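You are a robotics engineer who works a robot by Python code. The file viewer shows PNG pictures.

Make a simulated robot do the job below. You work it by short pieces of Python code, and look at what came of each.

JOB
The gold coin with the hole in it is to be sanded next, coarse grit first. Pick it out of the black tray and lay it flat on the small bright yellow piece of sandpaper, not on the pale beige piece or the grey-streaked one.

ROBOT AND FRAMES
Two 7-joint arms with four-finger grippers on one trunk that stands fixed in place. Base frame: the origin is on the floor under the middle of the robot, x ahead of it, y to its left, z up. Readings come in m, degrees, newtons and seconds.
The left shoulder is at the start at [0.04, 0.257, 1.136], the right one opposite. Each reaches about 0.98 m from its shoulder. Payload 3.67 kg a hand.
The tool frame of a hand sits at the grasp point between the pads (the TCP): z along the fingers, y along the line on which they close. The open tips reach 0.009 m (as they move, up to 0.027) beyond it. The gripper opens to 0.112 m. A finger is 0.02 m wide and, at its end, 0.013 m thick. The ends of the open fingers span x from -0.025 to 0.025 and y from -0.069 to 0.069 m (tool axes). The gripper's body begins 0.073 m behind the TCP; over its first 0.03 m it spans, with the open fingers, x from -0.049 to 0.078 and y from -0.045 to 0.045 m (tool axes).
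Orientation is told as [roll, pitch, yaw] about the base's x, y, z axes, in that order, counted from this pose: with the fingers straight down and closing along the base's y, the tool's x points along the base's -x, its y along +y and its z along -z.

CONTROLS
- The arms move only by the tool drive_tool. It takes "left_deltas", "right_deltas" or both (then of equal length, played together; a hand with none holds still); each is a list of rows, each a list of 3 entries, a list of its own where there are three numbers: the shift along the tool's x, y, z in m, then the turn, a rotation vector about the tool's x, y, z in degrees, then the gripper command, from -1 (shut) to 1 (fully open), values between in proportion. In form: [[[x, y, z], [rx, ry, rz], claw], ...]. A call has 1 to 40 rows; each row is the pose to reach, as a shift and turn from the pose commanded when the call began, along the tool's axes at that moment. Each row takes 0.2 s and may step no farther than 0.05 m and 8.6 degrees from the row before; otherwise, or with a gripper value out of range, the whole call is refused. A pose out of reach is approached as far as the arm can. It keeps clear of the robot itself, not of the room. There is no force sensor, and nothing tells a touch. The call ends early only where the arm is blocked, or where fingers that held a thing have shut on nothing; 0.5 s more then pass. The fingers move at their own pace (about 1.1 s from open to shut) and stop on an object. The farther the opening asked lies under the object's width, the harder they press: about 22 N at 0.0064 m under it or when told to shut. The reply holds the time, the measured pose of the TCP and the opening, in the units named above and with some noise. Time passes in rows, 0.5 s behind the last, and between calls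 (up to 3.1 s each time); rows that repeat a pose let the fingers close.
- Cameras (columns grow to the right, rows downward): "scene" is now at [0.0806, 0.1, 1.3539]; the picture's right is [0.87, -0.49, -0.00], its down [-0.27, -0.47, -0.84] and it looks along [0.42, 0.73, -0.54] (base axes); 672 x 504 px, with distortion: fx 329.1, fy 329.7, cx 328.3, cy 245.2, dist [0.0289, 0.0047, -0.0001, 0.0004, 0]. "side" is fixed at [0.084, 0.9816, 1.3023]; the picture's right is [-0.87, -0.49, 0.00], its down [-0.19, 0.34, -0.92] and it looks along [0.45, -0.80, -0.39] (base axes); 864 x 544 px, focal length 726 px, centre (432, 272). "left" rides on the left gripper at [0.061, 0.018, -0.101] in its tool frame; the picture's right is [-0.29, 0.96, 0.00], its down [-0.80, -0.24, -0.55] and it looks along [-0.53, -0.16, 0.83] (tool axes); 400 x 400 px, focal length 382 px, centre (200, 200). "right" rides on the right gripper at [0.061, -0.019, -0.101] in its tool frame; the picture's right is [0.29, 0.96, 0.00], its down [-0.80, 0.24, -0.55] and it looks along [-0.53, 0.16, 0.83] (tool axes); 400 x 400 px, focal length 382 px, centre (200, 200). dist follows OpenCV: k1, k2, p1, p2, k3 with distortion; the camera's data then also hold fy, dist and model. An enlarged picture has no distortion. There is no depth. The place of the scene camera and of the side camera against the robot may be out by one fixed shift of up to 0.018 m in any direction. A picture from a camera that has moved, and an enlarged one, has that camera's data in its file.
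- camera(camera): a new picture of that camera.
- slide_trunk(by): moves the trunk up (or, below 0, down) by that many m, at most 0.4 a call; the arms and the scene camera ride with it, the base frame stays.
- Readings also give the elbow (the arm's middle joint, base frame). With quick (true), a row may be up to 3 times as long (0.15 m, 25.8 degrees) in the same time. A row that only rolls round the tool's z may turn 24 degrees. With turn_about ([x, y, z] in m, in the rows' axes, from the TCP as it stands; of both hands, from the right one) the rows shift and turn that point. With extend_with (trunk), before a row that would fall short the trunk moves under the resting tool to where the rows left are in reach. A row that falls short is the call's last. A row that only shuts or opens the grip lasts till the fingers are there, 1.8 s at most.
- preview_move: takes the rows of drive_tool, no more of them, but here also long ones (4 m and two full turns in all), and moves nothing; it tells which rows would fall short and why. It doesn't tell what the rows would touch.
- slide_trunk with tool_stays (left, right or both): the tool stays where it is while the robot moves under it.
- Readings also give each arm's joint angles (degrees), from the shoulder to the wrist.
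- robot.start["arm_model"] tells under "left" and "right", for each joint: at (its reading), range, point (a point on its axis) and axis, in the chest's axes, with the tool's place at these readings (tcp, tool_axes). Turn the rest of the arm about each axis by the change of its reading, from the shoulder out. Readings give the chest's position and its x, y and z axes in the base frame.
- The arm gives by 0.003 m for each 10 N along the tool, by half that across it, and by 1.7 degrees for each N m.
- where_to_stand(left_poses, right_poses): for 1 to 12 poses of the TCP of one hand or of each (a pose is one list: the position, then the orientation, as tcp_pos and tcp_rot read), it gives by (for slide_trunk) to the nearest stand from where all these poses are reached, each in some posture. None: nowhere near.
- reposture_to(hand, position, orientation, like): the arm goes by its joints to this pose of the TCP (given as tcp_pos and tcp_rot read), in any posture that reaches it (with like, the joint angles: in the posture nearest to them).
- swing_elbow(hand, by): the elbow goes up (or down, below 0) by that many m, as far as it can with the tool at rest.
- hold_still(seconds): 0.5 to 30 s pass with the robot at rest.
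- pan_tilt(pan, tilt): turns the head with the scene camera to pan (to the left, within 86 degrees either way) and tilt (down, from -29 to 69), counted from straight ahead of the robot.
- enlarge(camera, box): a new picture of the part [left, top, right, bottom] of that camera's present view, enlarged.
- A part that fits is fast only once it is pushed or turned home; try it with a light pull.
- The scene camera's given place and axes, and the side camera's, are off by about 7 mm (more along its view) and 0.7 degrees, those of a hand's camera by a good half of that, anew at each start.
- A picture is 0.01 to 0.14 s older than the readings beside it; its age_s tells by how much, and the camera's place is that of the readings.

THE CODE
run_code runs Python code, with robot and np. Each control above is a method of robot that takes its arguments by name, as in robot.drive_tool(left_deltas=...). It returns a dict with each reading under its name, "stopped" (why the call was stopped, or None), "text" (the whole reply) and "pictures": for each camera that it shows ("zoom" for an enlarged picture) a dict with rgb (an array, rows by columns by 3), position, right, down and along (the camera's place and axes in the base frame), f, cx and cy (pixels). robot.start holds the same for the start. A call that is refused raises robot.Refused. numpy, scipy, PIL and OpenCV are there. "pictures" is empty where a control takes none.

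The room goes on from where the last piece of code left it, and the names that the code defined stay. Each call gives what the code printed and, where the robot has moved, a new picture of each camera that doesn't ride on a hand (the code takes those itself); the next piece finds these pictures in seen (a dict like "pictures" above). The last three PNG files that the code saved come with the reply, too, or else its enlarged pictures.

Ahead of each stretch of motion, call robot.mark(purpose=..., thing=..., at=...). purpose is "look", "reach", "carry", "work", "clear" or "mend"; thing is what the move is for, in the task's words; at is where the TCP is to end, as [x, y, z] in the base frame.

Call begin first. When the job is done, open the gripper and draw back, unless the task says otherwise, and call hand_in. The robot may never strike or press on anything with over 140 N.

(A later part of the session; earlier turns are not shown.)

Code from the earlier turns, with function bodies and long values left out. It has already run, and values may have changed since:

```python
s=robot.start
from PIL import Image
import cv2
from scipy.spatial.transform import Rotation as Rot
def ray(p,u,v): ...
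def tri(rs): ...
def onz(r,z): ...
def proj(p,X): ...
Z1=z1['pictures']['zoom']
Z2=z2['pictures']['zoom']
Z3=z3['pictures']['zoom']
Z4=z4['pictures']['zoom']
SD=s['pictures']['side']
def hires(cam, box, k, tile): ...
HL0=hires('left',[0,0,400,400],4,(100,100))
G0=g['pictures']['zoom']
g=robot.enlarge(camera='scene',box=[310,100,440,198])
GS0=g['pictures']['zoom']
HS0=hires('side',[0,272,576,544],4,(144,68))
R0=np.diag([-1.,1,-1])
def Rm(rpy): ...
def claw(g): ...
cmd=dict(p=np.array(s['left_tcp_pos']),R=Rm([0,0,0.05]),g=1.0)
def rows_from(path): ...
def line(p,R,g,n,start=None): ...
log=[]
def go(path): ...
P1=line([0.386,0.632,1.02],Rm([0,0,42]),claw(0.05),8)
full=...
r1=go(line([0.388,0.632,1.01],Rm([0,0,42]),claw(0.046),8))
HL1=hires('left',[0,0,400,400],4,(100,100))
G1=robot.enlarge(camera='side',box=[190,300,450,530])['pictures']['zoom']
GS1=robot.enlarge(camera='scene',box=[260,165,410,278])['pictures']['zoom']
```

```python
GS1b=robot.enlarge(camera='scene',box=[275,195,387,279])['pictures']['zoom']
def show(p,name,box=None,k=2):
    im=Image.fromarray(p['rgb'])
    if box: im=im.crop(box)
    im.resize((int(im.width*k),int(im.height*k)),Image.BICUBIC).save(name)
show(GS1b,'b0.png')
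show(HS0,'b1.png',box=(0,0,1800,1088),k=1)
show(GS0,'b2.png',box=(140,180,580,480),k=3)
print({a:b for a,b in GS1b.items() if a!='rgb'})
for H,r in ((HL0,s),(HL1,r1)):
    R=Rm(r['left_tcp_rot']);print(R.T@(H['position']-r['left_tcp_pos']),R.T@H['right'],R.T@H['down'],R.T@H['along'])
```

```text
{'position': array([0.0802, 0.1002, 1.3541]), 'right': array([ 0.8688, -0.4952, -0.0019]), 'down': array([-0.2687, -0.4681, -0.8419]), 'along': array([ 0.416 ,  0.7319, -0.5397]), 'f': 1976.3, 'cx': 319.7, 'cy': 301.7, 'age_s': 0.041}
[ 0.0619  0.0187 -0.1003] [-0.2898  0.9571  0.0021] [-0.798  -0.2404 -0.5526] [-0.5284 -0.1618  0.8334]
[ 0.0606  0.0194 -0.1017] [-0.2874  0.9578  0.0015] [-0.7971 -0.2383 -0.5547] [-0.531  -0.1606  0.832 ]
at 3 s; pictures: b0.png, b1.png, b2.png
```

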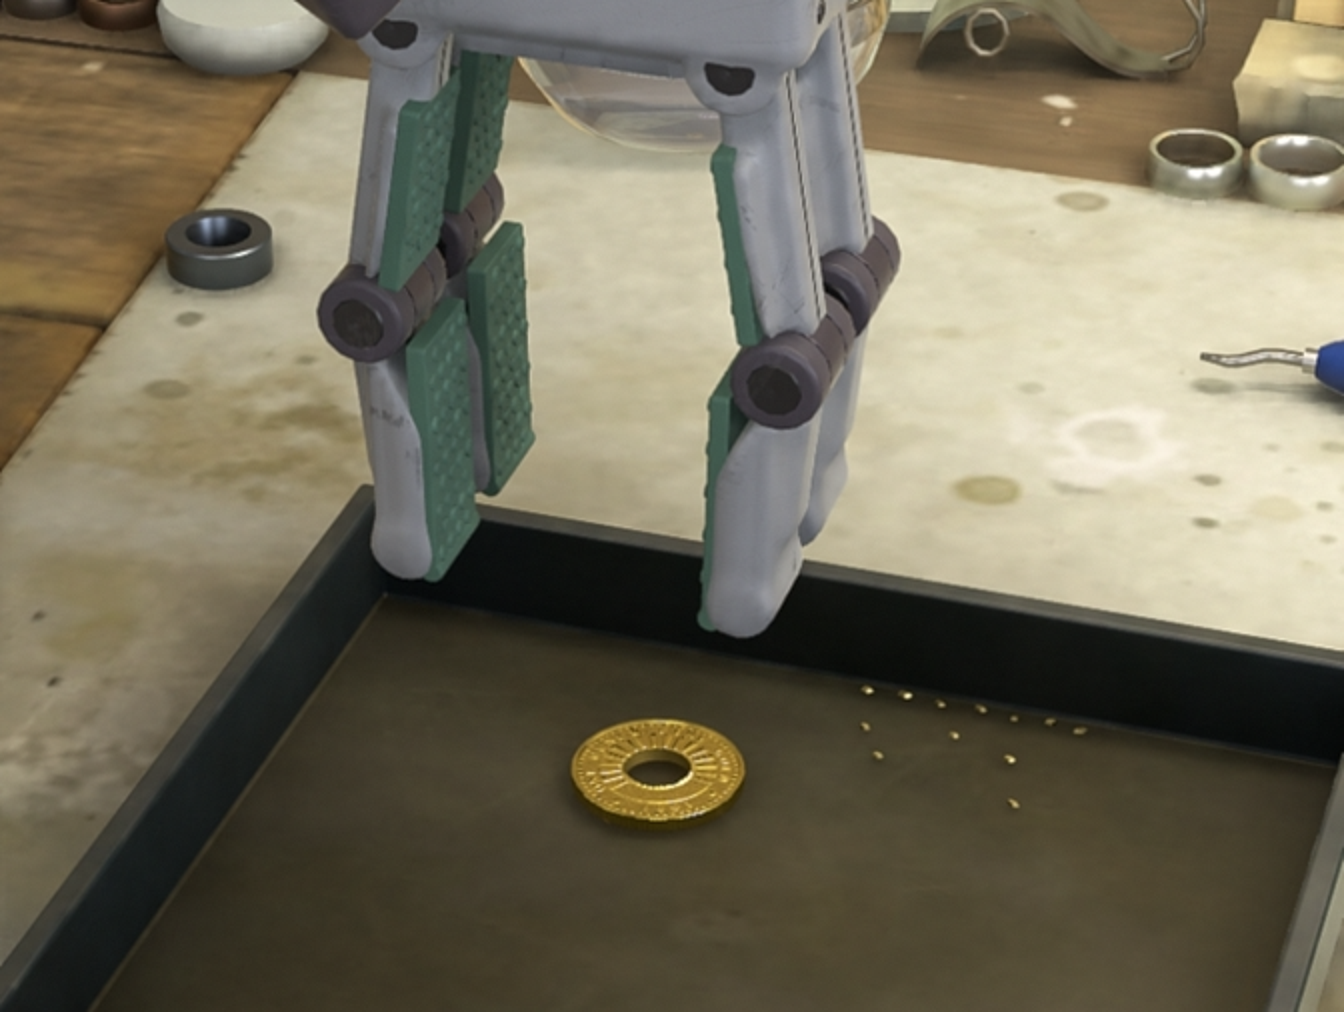

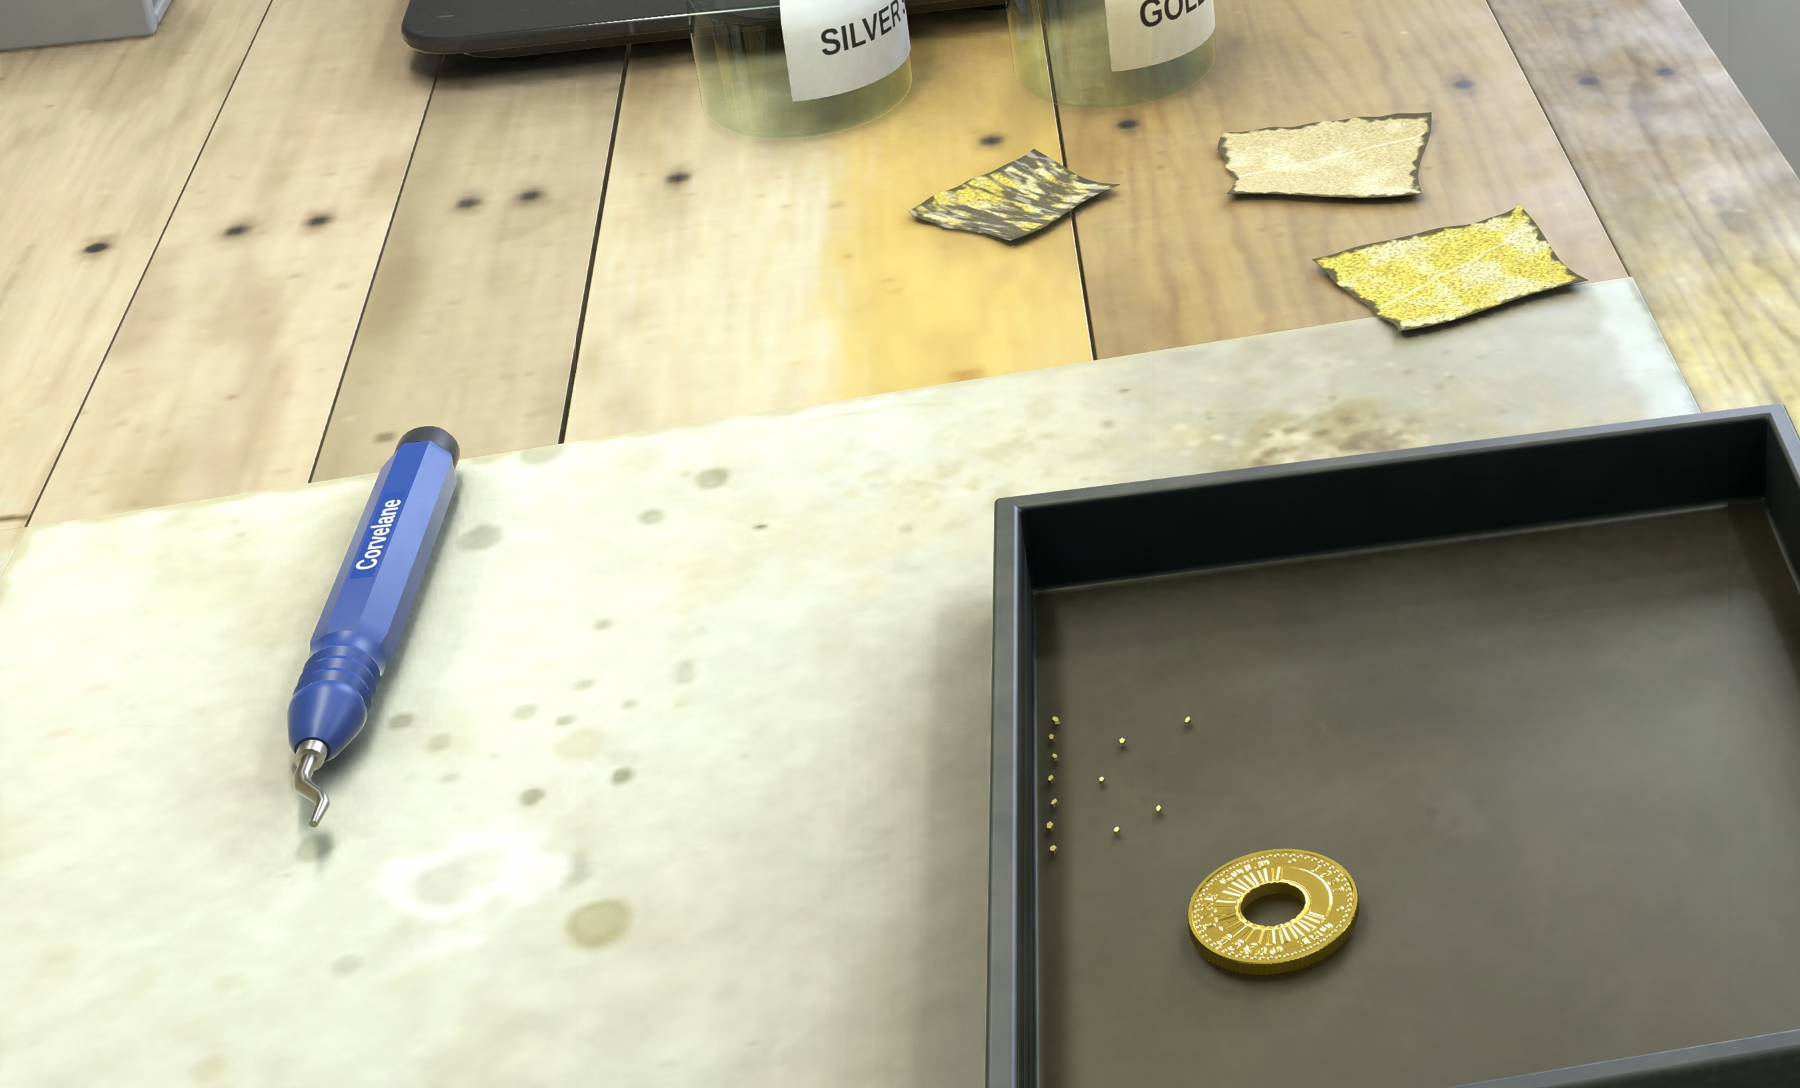

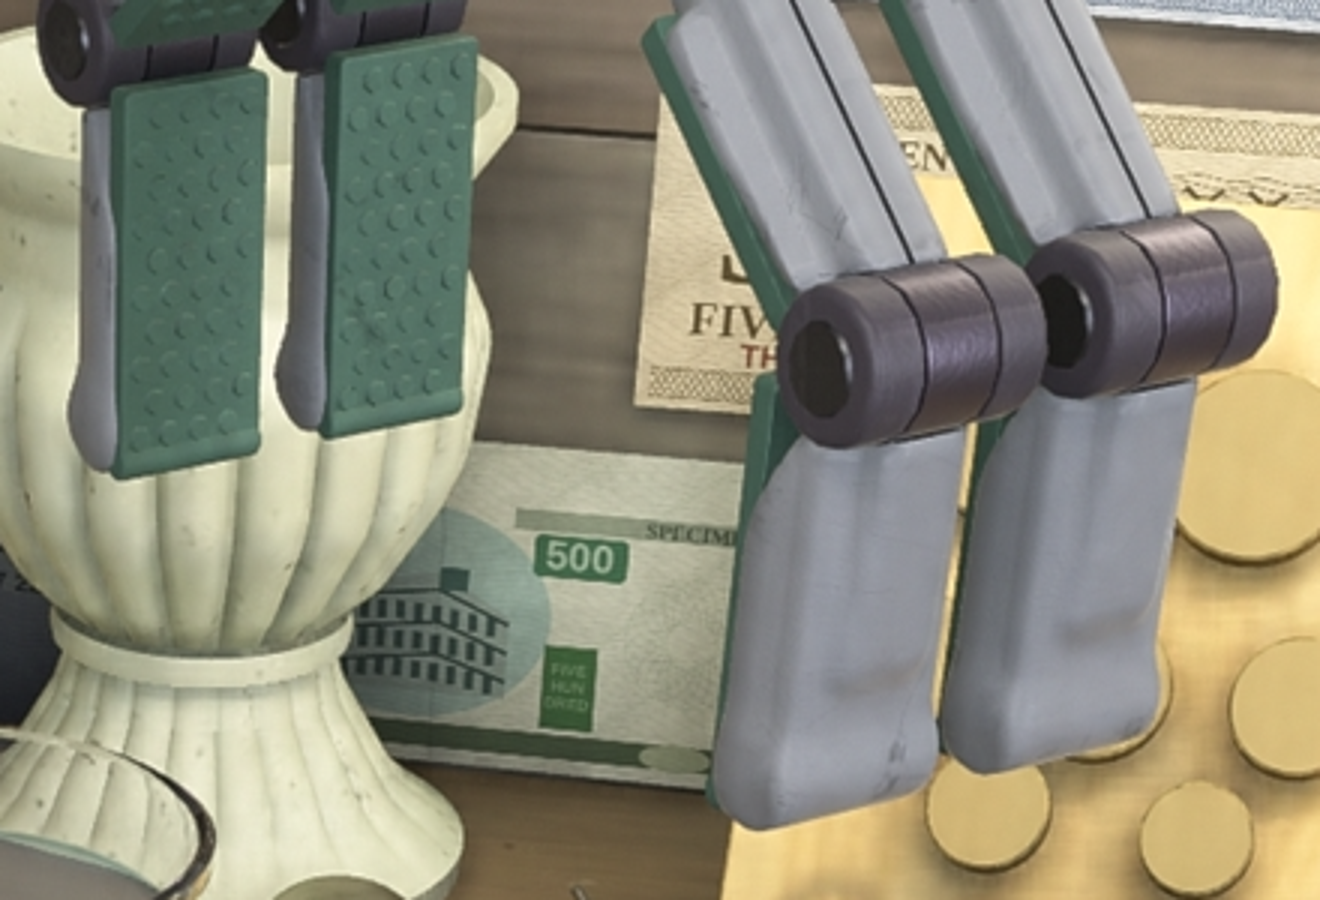

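```python
from scipy.optimize import least_squares
def Rc(p):
    M=np.c_[p['right'],p['down'],p['along']];U,_,V=np.linalg.svd(M);return U@V
mp=np.array([0.0612,0.0185,-0.101]);mR=Rc(dict(right=[-0.2885,0.9575,0],down=[-0.7976,-0.2403,-0.5532],along=[-0.5297,-0.1596,0.833]))
def toolpose(H,r):
    Ra=Rc(H)@mR.T;pa=H['position']-Ra@mp
    Rb=Rm(r['left_tcp_rot']);pb=np.array(r['left_tcp_pos'])
    print('cam-derived',pa,'read',pb)
    return (pa+pb)/2,Rot.from_matrix([Ra,Rb]).mean().as_matrix()
TP=[toolpose(HL0,s),toolpose(HL1,r1)]; GAP=[0.112,0.0463]
V={'HL0':(HL0,'h',0),'HL1':(HL1,'h',1),'HS0':(HS0,'s',0),'Z2':(Z2,'s',0),'Z4':(Z4,'s',0),'G0':(G0,'s',0),'G1':(G1,'s',1),'SD':(SD,'s',0),
   'Z1':(Z1,'c',0),'Z3':(Z3,'c',0),'GS0':(GS0,'c',0),'GS1':(GS1,'c',1),'GS1b':(GS1b,'c',1)}
O={}
def add(n,**kw):
    for k,v in kw.items():
        if k=='GS1b': v=(v[0]/2,v[1]/2)
        O.setdefault(n,{})[k]=v
add('g1',HL0=(1119,54),HL1=(582,709),HS0=(1158.5,808),GS1b=(878,755))
add('g2',HL0=(1169,55),HL1=(633,749),HS0=(1116.5,829.5),GS1b=(865,726))
add('g3',HL0=(1228,77),HL1=(680,812),HS0=(1053,849),GS1b=(867,690))
add('g4',HL0=(1207,113),HL1=(635,826),HS0=(1049.5,825),GS1b=(906,695))
add('g5',HL0=(1180,144),HS0=(1054,802),GS1b=(940,704))
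add('g6',HL0=(1126,141),HS0=(1101.5,779),GS1b=(954,735.5))
add('g7',HL0=(1006,163),HS0=(1187.5,719.5),GS1b=(1013,803.5))
add('g8',HL0=(1073,182),HS0=(1122,740.5),GS1b=(1010,759))
add('g12',HL0=(1094,263),HS0=(1055.5,720),GS1b=(1079,731))
add('coin',HL1=(788,518),Z2=(420,277),GS1b=(658,769),Z1=(335.5,187))
add('m1',HL0=(1380,488),HL1=(587,1232),HS0=(622,775),GS1b=(1205,523))
add('m2',HL0=(1442,515),HL1=(634,1287),HS0=(532,796),GS1b=(1207,480))
add('m3',HL1=(823,1179),HS0=(598,923),GS1b=(987,489))
add('m4',HL0=(1071,734),HS0=(760,526))
add('m5',HL0=(1055,824),HS0=(711,478))
add('m6',HL0=(1252,694),HS0=(602,624))
add('pen',HL1=(741,1432),HS0=(314,825),GS1b=(1201,357))
add('k1',HL0=(415,1096),HS0=(1128,124),Z3=(624,242))
add('k2',HL0=(540,1141),HS0=(991,140),Z3=(599,157))
add('k3',HL0=(798,1235),HS0=(679,177))
add('k4',HL0=(1105,1347),HS0=(236,230))
add('y_a',HL0=(409,611),Z4=(398,462),Z3=(80,271))
add('y_b',HL0=(408,780),Z4=(253,344),Z3=(247,262))
add('y_c',HL0=(151,732),Z4=(599,255),Z3=(327,429))
add('y_d',HL0=(173,559),Z4=(711,378),Z3=(133,410))
add('matc',HL0=(118,542),Z4=(786,374),Z3=(142,457))
add('t_fr',HL0=(989,541),HS0=(996,499),Z1=(632,144))
add('t_nr',HL0=(178,66),HS0=(1783,405),Z1=(557,402))
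add('t_fl',HL1=(1476,766),Z1=(217,73),GS1b=(362,485))
add('t_nl',Z1=(52,293),SD=(432+501/6,476+416/6))
# finger pad tip corners: (side, x) -> views
F=[]
def addf(view,side,lst):
    for x,uv in zip((2,1,-1,-2),lst):
        if uv: F.append((view,side,x,uv))
addf('HL1',-1,[(435,460),(522,652),(562,740),(634,895)])
addf('HL1',1,[(958,300),None,None,None])
addf('HL0',-1,[(20,648),(147,838),(203,925),(303,1077)])
addf('HL0',1,[(1438,238),(1455,497),(1463,603),(1476,808)])
addf('G0',-1,[(722,386),(655,377),(622,371),(558,362)])
addf('GS0',1,[(140+120/3,180+479/3),(140+260/3,180+452/3),(140+329/3,180+438/3),(140+462/3,180+412/3)])
addf('GS1b',1,[(437/2,582/2),(480/2,522/2),(495/2,495/2),(535/2,440/2)])
# body features fixed in tool frame
B={'s1':{'G0':(278,21),'G1':(378,59)},'s2':{'G0':(421,34),'G1':(521,44)},
   's3':{'GS0':(386,111),'GS1':(374,139.5)},'p1':{'GS0':(232,104),'GS1b':(396/2,33/2)},'p2':{'GS0':(338,141),'GS1b':(729/2,77/2)}}
def BA(verbose=True):
    names=list(O);bn=list(B);n=len(TP)
    X0=np.array([tri([ray(V[k][0],*uv) for k,uv in O[m].items()])[0] for m in names])
    B0={'s1':[-.02,.037,-.08],'s2':[.02,.037,-.08],'s3':[.02,-.037,-.08],'p1':[.028,.025,-.07],'p2':[.028,-.025,-.07]}
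    gi=sorted(set(GAP));
    x0=np.r_[np.zeros(18+12*n),[0.009 if g>0.1 else 0.025 for g in gi],0.0245,0.0055,0.,X0.ravel(),np.array([B0[b] for b in bn]).ravel()]
    def unpack(x):
        d=dict(h=x[:6],s=x[6:12],c=x[12:18],t=x[18:18+6*n].reshape(n,6),cn=x[18+6*n:18+12*n].reshape(n,6));i=18+12*n
        d['e']=dict(zip(gi,x[i:i+len(gi)]));i+=len(gi)
        d['xo'],d['xi'],d['dy']=x[i:i+3];i+=3
        d['X']=dict(zip(names,x[i:i+3*len(names)].reshape(-1,3)));i+=3*len(names)
        d['B']=dict(zip(bn,x[i:].reshape(-1,3)))
        d['T']=[(TP[k][0]+d['t'][k,:3],Rot.from_rotvec(d['t'][k,3:]).as_matrix()@TP[k][1]) for k in range(n)]
        d['cam']={}
        for v,(p,ty,k) in V.items():
            if ty=='h':
                tp,tR=d['T'][k];o=tp+tR@(mp+d['h'][:3]);R=tR@Rot.from_rotvec(d['h'][3:]).as_matrix()@mR
            else:
                e=d[ty]+(d['cn'][k] if ty=='c' else 0);o=p['position']+e[:3];R=Rot.from_rotvec(e[3:]).as_matrix()@Rc(p)
            d['cam'][v]=dict(position=o,right=R[:,0],down=R[:,1],along=R[:,2],f=p['f'],cx=p['cx'],cy=p['cy'])
        return d
    dg=np.pi/180
    def res(x,lab=False):
        d=unpack(x);r=[];L=[]
        for m in names:
            for v,uv in O[m].items(): r.append((proj(d['cam'][v],d['X'][m])-uv)/1.5);L.append((m,v))
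        for v,side,xx,uv in F:
            k=V[v][2];tp,tR=d['T'][k]
            q=np.array([np.sign(xx)*(d['xo'] if abs(xx)==2 else d['xi']),side*(GAP[k]/2+d['dy']),d['e'][GAP[k]]])
            r.append((proj(d['cam'][v],tp+tR@q)-uv)/(6 if V[v][1]=='h' else 2.5));L.append(('f',v,side,xx))
        for b in bn:
            for v,uv in B[b].items():
                tp,tR=d['T'][V[v][2]];r.append((proj(d['cam'][v],tp+tR@d['B'][b])-uv)/1.5);L.append((b,v))
        if lab: return list(zip(L,r))
        r+=[d['h'][:3]/0.003,d['h'][3:]/(0.3*dg),d['s'][:3]/0.01,d['s'][3:]/(0.5*dg),d['c'][:3]/0.01,d['c'][3:]/(0.5*dg),
            d['t'][:,:3].ravel()/0.0006,d['t'][:,3:].ravel()/(0.1*dg),d['cn'][:,:3].ravel()/0.0004,d['cn'][:,3:].ravel()/(0.04*dg),
            [(d['xo']-0.0247)/0.0007,(d['xi']-0.0053)/0.0007,d['dy']/0.0005,(d['e'][0.112]-0.0087)/0.0005]]
        for pre in 'gmk':
            zs=np.array([d['X'][m][2] for m in names if m[0]==pre]);r.append((zs-zs.mean())/0.0003)
        return np.concatenate(r)
    sol=least_squares(res,x0,x_scale=0.001,loss='soft_l1',f_scale=2)
    d=unpack(sol.x)
    if verbose:
        print('cost',sol.cost,len(sol.fun))
        for k in 'hsc':print(k,d[k][:3],d[k][3:]/dg)
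        print('t',d['t'][:,:3],d['t'][:,3:]/dg,d['e'],d['xo'],d['xi'],d['dy'])
        for m in names:print(m,d['X'][m])
        print(d['B'])
        print([(l,r.round(1)) for l,r in res(sol.x,True) if abs(r).max()>1.8])
        tp,tR=d['T'][-1];print('tool',tp,'coin in tool',tR.T@(d['X']['coin']-tp))
    return d
D=BA()
```

```text
cam-derived [0.4411 0.5549 1.1534] read [0.4419 0.555  1.1541]
cam-derived [0.3871 0.6306 1.0132] read [0.3871 0.6295 1.0124]
cost 28.917047862226468 318
h [ 0.0016  0.0034 -0.0005] [ 0.2882 -0.1055  0.0128]
s [ 0.0194 -0.0015  0.003 ] [ 0.18   -0.1614  0.162 ]
c [0.0143 0.0133 0.0003] [-0.2036  0.0252 -0.2505]
t [[ 0.0001  0.0001  0.0002]
 [-0.0002 -0.0001 -0.0002]] [[-0.0073 -0.0283 -0.0195]
 [-0.0164  0.0089  0.019 ]] {0.0463: np.float64(0.025654311192642013), 0.112: np.float64(0.008722600275868905)} 0.024918495053874574 0.004959454654598964 0.0002949991328731302
g1 [0.4394 0.6223 0.9247]
g2 [0.4425 0.6316 0.9247]
g3 [0.4498 0.6421 0.9246]
g4 [0.4551 0.637  0.9247]
g5 [0.4593 0.631  0.9246]
g6 [0.4557 0.6207 0.9247]
g7 [0.4528 0.5966 0.9247]
g8 [0.4603 0.6089 0.9247]
g12 [0.4774 0.6101 0.9246]
coin [0.3993 0.6362 0.9272]
m1 [0.548  0.6643 0.9203]
m2 [0.559  0.678  0.9202]
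m3 [0.5161 0.6981 0.9202]
m4 [0.5935 0.5831 0.9202]
m5 [0.62   0.5737 0.9202]
m6 [0.5948 0.629  0.9202]
pen [0.5812 0.7112 0.9279]
k1 [0.6631 0.3676 0.9201]
k2 [0.6921 0.3967 0.9202]
k3 [0.7561 0.4608 0.9202]
k4 [0.8413 0.5464 0.9201]
y_a [0.5119 0.4363 0.923 ]
y_b [0.5567 0.4151 0.9227]
y_c [0.5246 0.3582 0.9219]
y_d [0.4832 0.3881 0.923 ]
matc [0.4759 0.3764 0.9201]
t_fr [0.5235 0.575  0.9452]
t_nr [0.3877 0.4522 0.9449]
t_fl [0.3849 0.7292 0.9449]
t_nl [0.2508 0.6176 0.9359]
{'s1': array([-0.0185,  0.0409, -0.087 ]), 's2': array([ 0.019 ,  0.0408, -0.0868]), 's3': array([ 0.0199, -0.0405, -0.0875]), 'p1': array([ 0.0269,  0.0275, -0.0777]), 'p2': array([ 0.0262, -0.0275, -0.0775])}
[(('t_nl', 'SD'), array([-6.4, -1.5]))]
tool [0.3869 0.63   1.0126] coin in tool [-0.0137 -0.0037  0.0854]
at 3 s; pictures: none, as the robot has not moved
```

```python
del O['t_nl']
D=BA(False);C=D['X']['coin'];print(C,D['X']['g1'],D['e'])
robot.mark(purpose='reach',thing='gold coin with the hole',at=[float(C[0]),float(C[1]),0.951])
r2=go(line([C[0]+0.0007,C[1]+0.001,0.961],Rm([0,0,42]),claw(0.046),5))
HL2=hires('left',[0,0,400,400],4,(100,100))
Image.fromarray(HL2['rgb']).save('hl2.png')
G2=robot.enlarge(camera='side',box=[200,370,440,530])['pictures']['zoom'];show(G2,'g2.png')
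GS2=robot.enlarge(camera='scene',box=[275,200,387,284])['pictures']['zoom'];show(GS2,'gs2.png')
print(toolpose(HL2,r2))
```

```text
[0.3993 0.6364 0.9272] [0.4394 0.6225 0.9247] {0.0463: np.float64(0.025669644605121812), 0.112: np.float64(0.008721240704753993)}
time_s: 4.1
left_tcp_pos: [0.3984, 0.6371, 0.9625]
left_tcp_rot: [0.0, 0.1, 42.2]
left_finger_gap: 0.046
left_joint angles: [32.3, 112.0, -40.3, 102.7, 106.9, -80.4, 40.3]
left_elbow: [0.001, 0.5893, 1.2451]
right_tcp_pos: [0.5061, 0.0435, 1.1959]
right_tcp_rot: [-0.2, 0.1, 0.0]
right_finger_gap: 0.1118
right_joint angles: [106.0, 11.4, -69.6, 80.0, -77.4, 115.3, -105.8]
right_elbow: [0.3728, -0.2965, 1.2433]
left joints allow a turn about the tool's z of: [210.0, -160.0]
trunk travel left (down, up): [-0.256, 0.258]
chest position: [0.0054, 0.0035, 1.1357]
chest axes: [[1.0, 0.0, -0.0038], [0.0, 1.0, -0.0026], [0.0038, 0.0026, 1.0]]
head pan, tilt: [60.3, 32.4]
cmd [0.4    0.6374 0.961 ]
cam-derived [0.3984 0.636  0.9618] read [0.3984 0.6371 0.9625]
(array([0.3984, 0.6365, 0.9622]), array([[-0.741 , -0.6715, -0.0018],
       [-0.6715,  0.741 , -0.0017],
       [ 0.0025, -0.    , -1.    ]]))
at 4 s; pictures: scene, side, hl2.png, g2.png, gs2.png
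```

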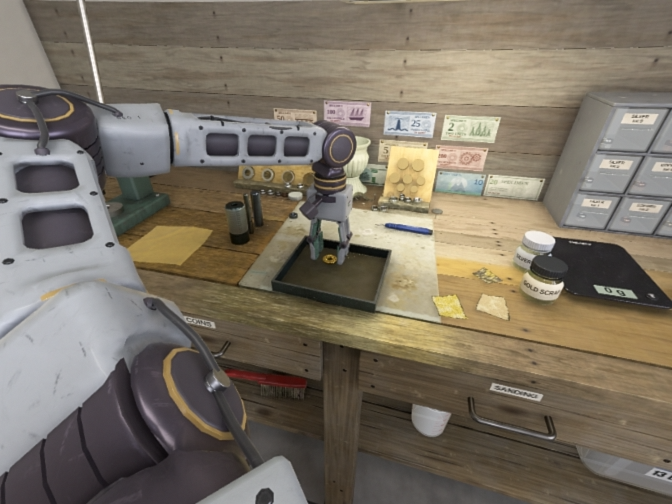

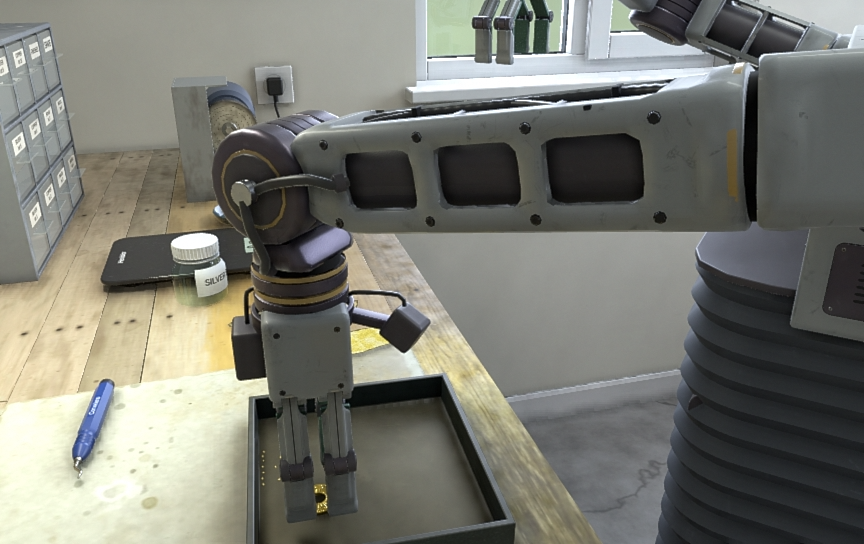

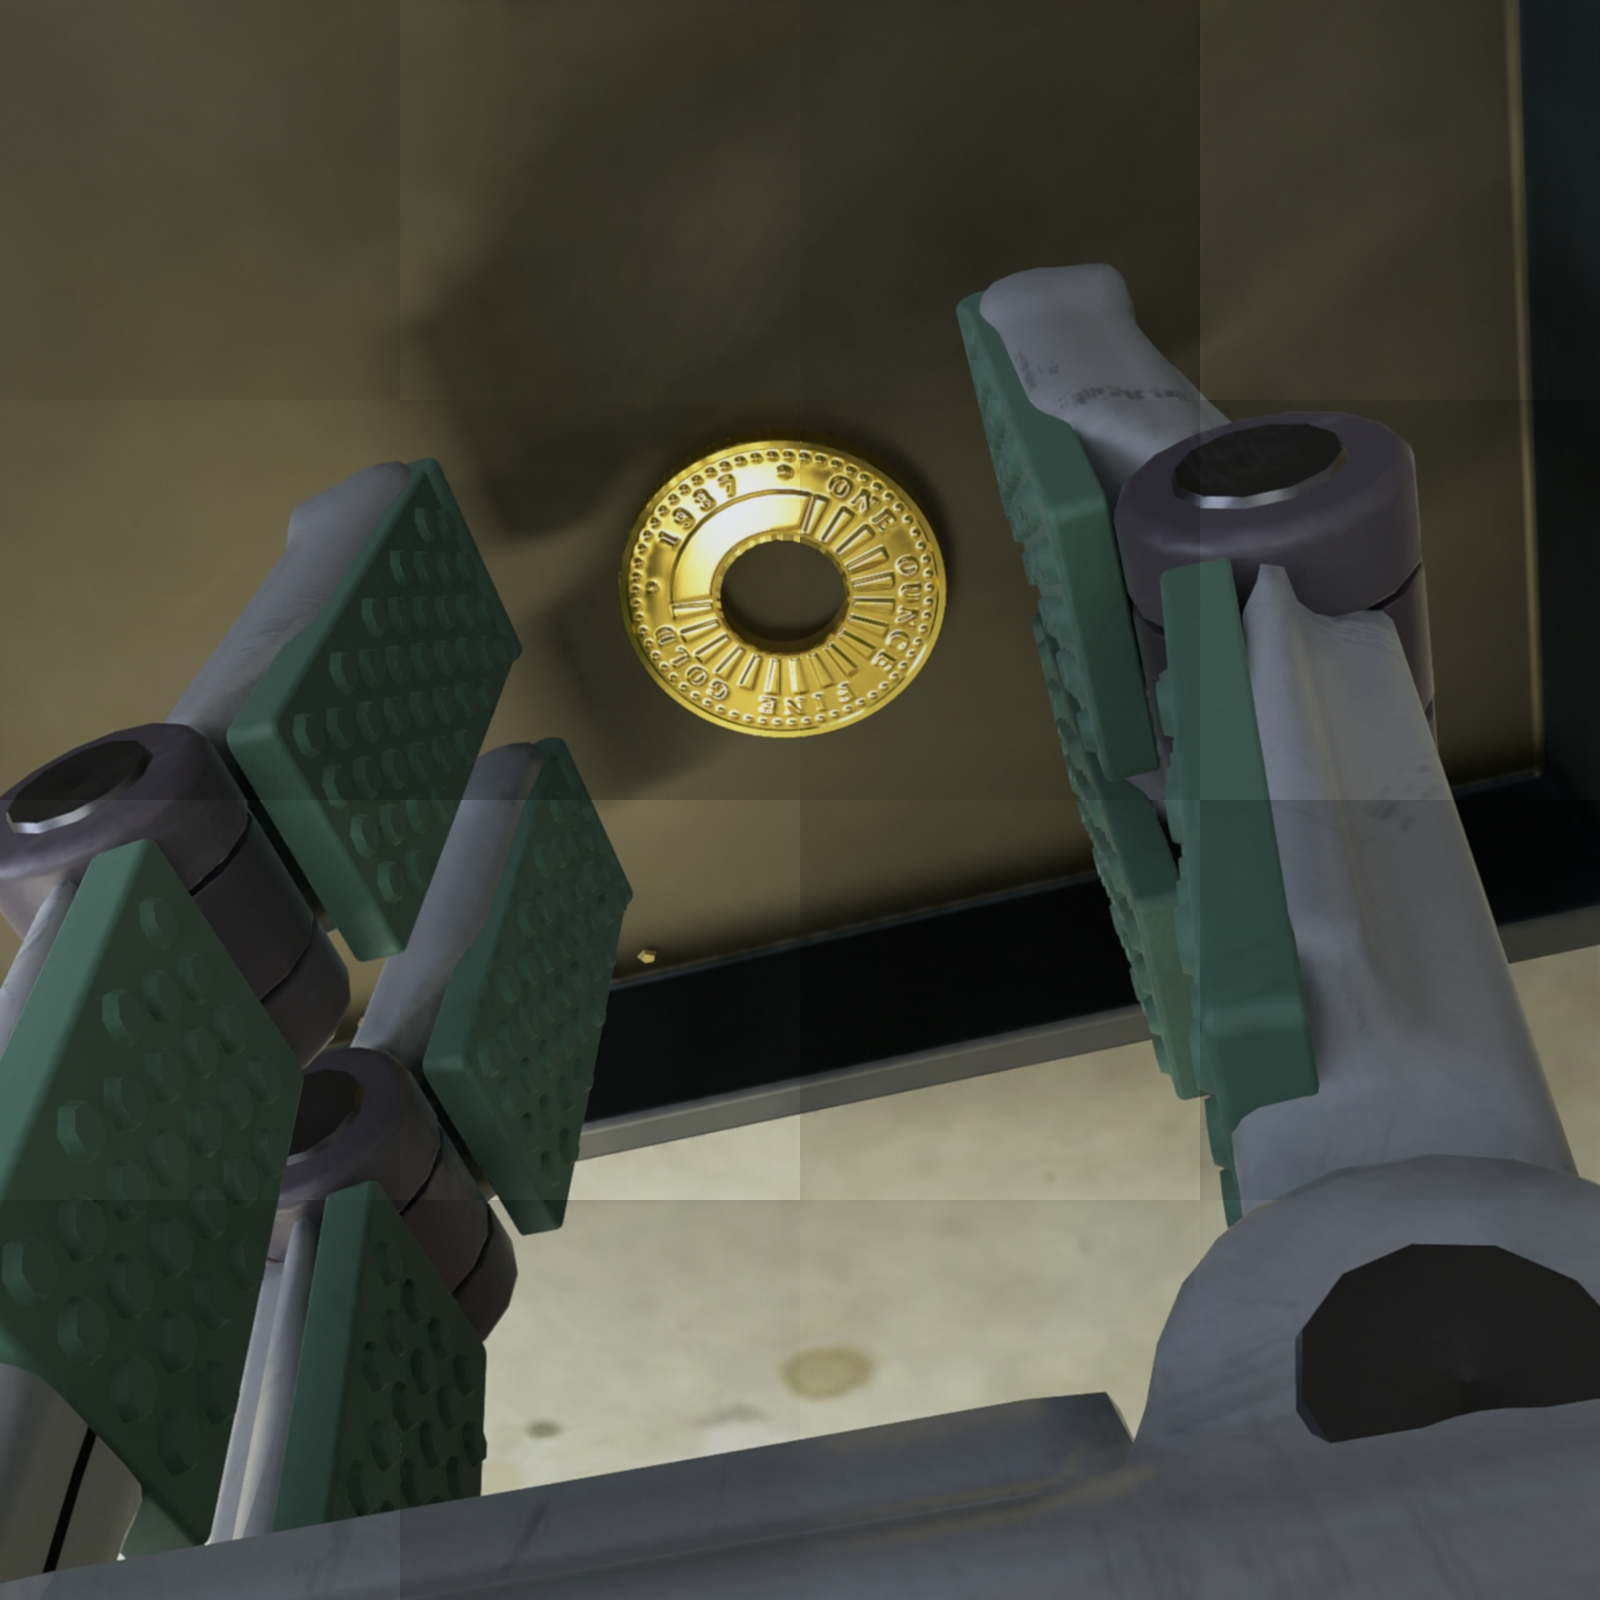

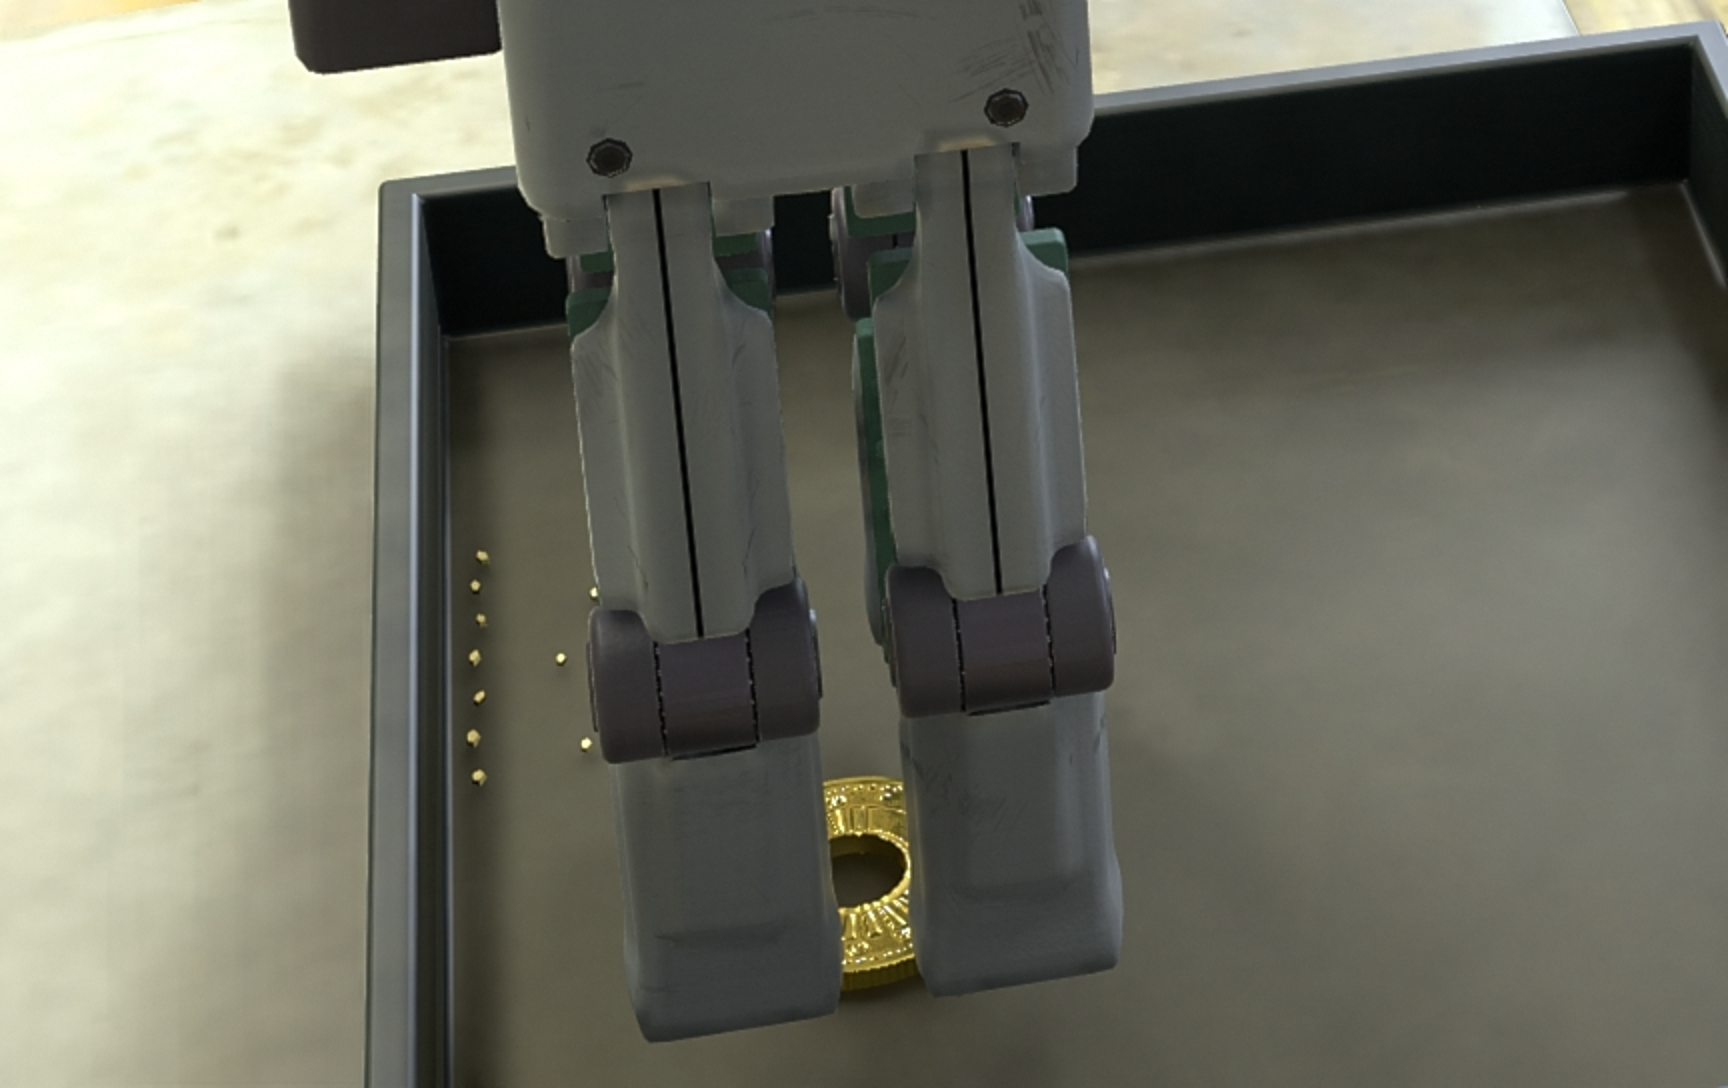

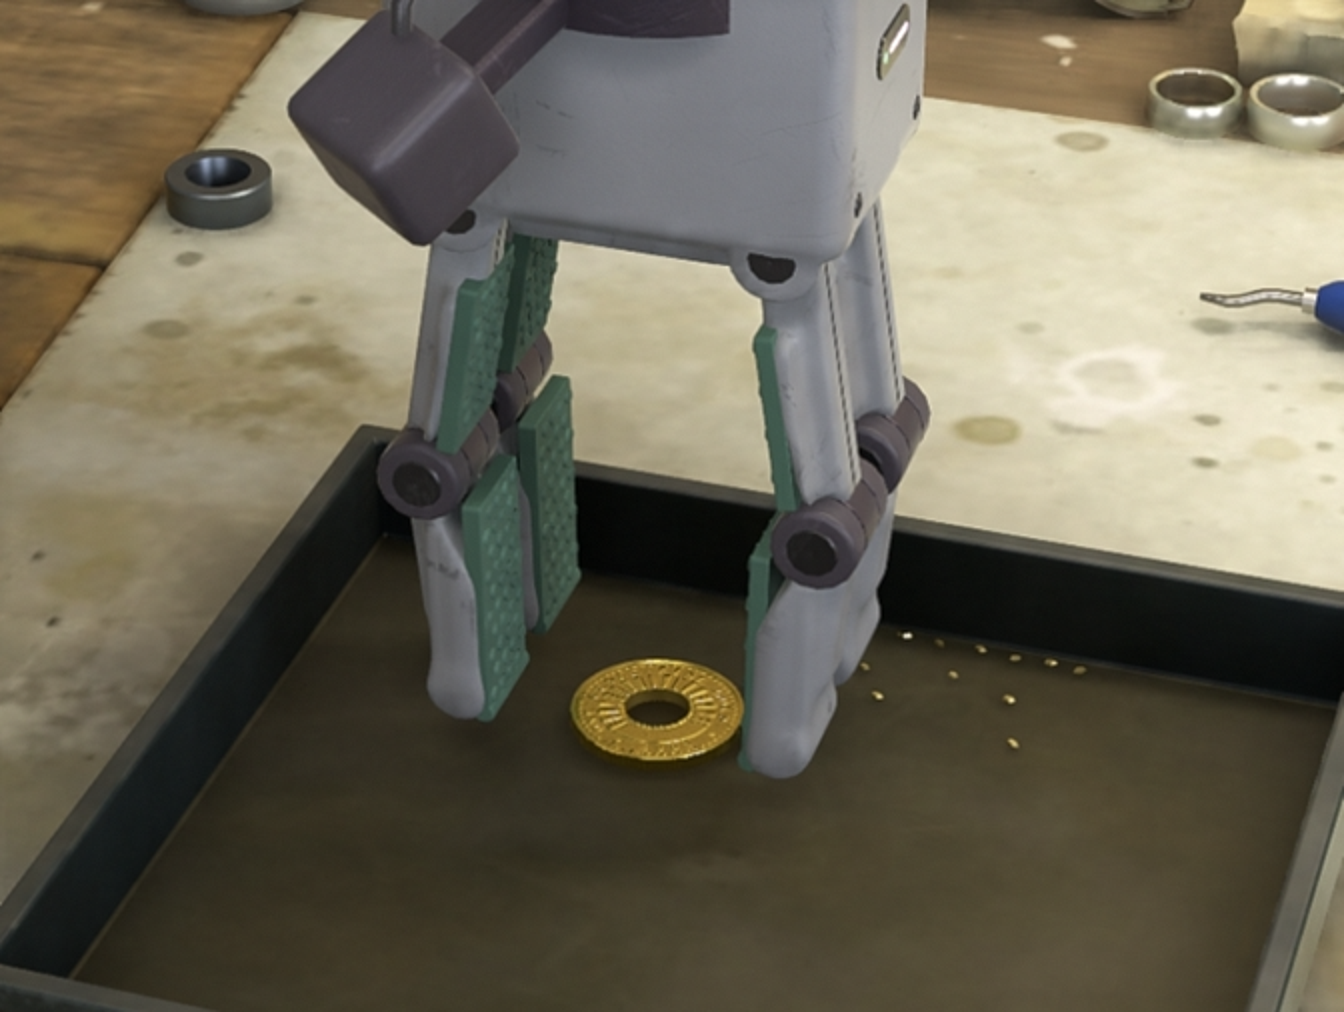

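```python
TP.append(toolpose(HL2,r2));GAP.append(0.0463)
V.update(HL2=(HL2,'h',2),G2=(G2,'s',2),GS2=(GS2,'c',2))
h=lambda u,v:(u/2,v/2)
add('coin',HL2=(784,596),GS2=h(657,709))
add('g3',HL2=(647,956),G2=h(478,777))
add('g1',GS2=h(878,695));add('g7',GS2=h(1013,743.5));add('g8',GS2=h(1009.5,699))
add('m1',HL2=(543,1429),GS2=h(1205,463));add('m3',HL2=(828,1372),GS2=h(987,429));add('pen',GS2=h(1201,297))
addf('HL2',-1,[(435,460),(522,652),(562,740),(634,895)]);addf('HL2',1,[(958,300),None,None,None])
addf('GS2',1,[h(490,722),h(529,659),h(543,632),h(581,576)])
B['s1']['G2']=h(609,158);B['s2']['G2']=h(1006,107);B['s3']['GS2']=h(858,205);B['p2']['GS2']=h(770,266)
D=BA()
tp,tR=D['T'][-1]
print('floor guess',D['X']['g1'][2]-0.0007,'tip z',tp[2]-D['e'][0.0463])
# coin diameter and thickness from side view
c=D['cam']['Z2'];zt=D['X']['coin'][2]
pts=np.array([onz(ray(c,u,v),zt) for u,v in [(266,295),(573,265),(440,176),(400,383),(300,228),(545,208),(300,352),(530,337)]])[:,:2]
A=np.c_[2*pts,np.ones(len(pts))];sol=np.linalg.lstsq(A,(pts**2).sum(1),rcond=None)[0]
print(sol[:2],2*np.sqrt(sol[2]+sol[:2]@sol[:2]))
q=onz(ray(c,400,383),zt);print(proj(c,q-[0,0,0.003]))
```

```text
cam-derived [0.3984 0.636  0.9618] read [0.3984 0.6371 0.9625]
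cost 19.351485939754884 376
h [ 0.0018  0.0031 -0.0007] [ 0.1808 -0.1072 -0.0133]
s [ 0.0181 -0.0004  0.0041] [ 0.235  -0.1485  0.1961]
c [ 0.014   0.0129 -0.0002] [-0.1351  0.0331 -0.2597]
t [[ 0.0001  0.0001  0.0002]
 [-0.0005  0.0003 -0.0004]
 [ 0.0003 -0.0005  0.0001]] [[-0.0054 -0.0296 -0.013 ]
 [ 0.0162 -0.0273  0.0291]
 [-0.0302  0.042  -0.0124]] {0.0463: np.float64(0.02575270886285572), 0.112: np.float64(0.008729444331930075)} 0.02499291895918262 0.004974017933199275 0.00034245269467861463
g1 [0.4394 0.6229 0.9242]
g2 [0.4424 0.6321 0.9242]
g3 [0.4497 0.6427 0.9241]
g4 [0.4551 0.6376 0.9241]
g5 [0.4593 0.6316 0.9241]
g6 [0.4556 0.6213 0.9241]
g7 [0.4528 0.5971 0.9241]
g8 [0.4603 0.6094 0.9241]
g12 [0.4775 0.6107 0.924 ]
coin [0.3991 0.6368 0.9267]
m1 [0.5483 0.6651 0.9197]
m2 [0.5592 0.6788 0.9196]
m3 [0.5163 0.6989 0.9197]
m4 [0.5938 0.5837 0.9196]
m5 [0.6204 0.5743 0.9196]
m6 [0.5951 0.6297 0.9196]
pen [0.5816 0.7121 0.9273]
k1 [0.6635 0.3678 0.9195]
k2 [0.6926 0.397  0.9195]
k3 [0.7568 0.4612 0.9195]
k4 [0.8424 0.547  0.9194]
y_a [0.5119 0.4366 0.9224]
y_b [0.5568 0.4154 0.9222]
y_c [0.5247 0.3584 0.9214]
y_d [0.4832 0.3884 0.9224]
matc [0.4758 0.3767 0.9196]
t_fr [0.5236 0.5754 0.9447]
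t_nr [0.3876 0.4524 0.9445]
t_fl [0.3847 0.7299 0.9447]
{'s1': array([-0.0188,  0.0411, -0.0873]), 's2': array([ 0.019 ,  0.0409, -0.0872]), 's3': array([ 0.0197, -0.0406, -0.0874]), 'p1': array([ 0.0268,  0.0274, -0.0776]), 'p2': array([ 0.0261, -0.0277, -0.0774])}
[]
tool [0.3987 0.636  0.9623] coin in tool [-0.001   0.0003  0.0356]
floor guess 0.923464891120448 tip z 0.9365361814502119
[0.3992 0.6367] 0.03215849850221587
[401.9463 405.8373]
at 4 s; pictures: none, as the robot has not moved
```

```python
tgt=cmd['p']+cmd['R']@np.array([-0.0009,0.0003,0.0116])
r3=go(line(tgt,cmd['R'],cmd['g'],3))
E3=robot.enlarge(camera='left',box=[90,50,290,250])['pictures']['zoom'];show(E3,'e3.png',k=3)
G3=robot.enlarge(camera='side',box=[200,384,440,544])['pictures']['zoom'];show(G3,'g3.png')
GS3=robot.enlarge(camera='scene',box=[275,200,387,284])['pictures']['zoom'];show(GS3,'gs3.png')
print(toolpose(E3,r3))
```

```text
time_s: 5.2
left_tcp_pos: [0.4, 0.6371, 0.95]
left_tcp_rot: [0.0, 0.1, 42.2]
left_finger_gap: 0.046
left_joint angles: [32.0, 111.5, -41.1, 102.7, 106.4, -79.2, 40.3]
left_elbow: [0.0013, 0.5901, 1.2398]
right_tcp_pos: [0.5061, 0.0436, 1.1959]
right_tcp_rot: [-0.2, 0.1, 0.0]
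right_finger_gap: 0.1118
right_joint angles: [106.0, 11.4, -69.6, 80.0, -77.4, 115.3, -105.8]
right_elbow: [0.3728, -0.2965, 1.2433]
left joints allow a turn about the tool's z of: [210.0, -160.0]
trunk travel left (down, up): [-0.256, 0.258]
chest position: [0.0054, 0.0035, 1.1357]
chest axes: [[1.0, 0.0, -0.0038], [0.0, 1.0, -0.0026], [0.0038, 0.0026, 1.0]]
head pan, tilt: [60.3, 32.4]
cmd [0.4004 0.6382 0.9494]
cam-derived [0.4001 0.6357 0.9513] read [0.4    0.6371 0.95  ]
(array([0.4001, 0.6364, 0.9507]), array([[-0.7415, -0.671 , -0.0011],
       [-0.671 ,  0.7415, -0.0014],
       [ 0.0017, -0.0003, -1.    ]]))
at 5 s; pictures: scene, side, e3.png, g3.png, gs3.png
```

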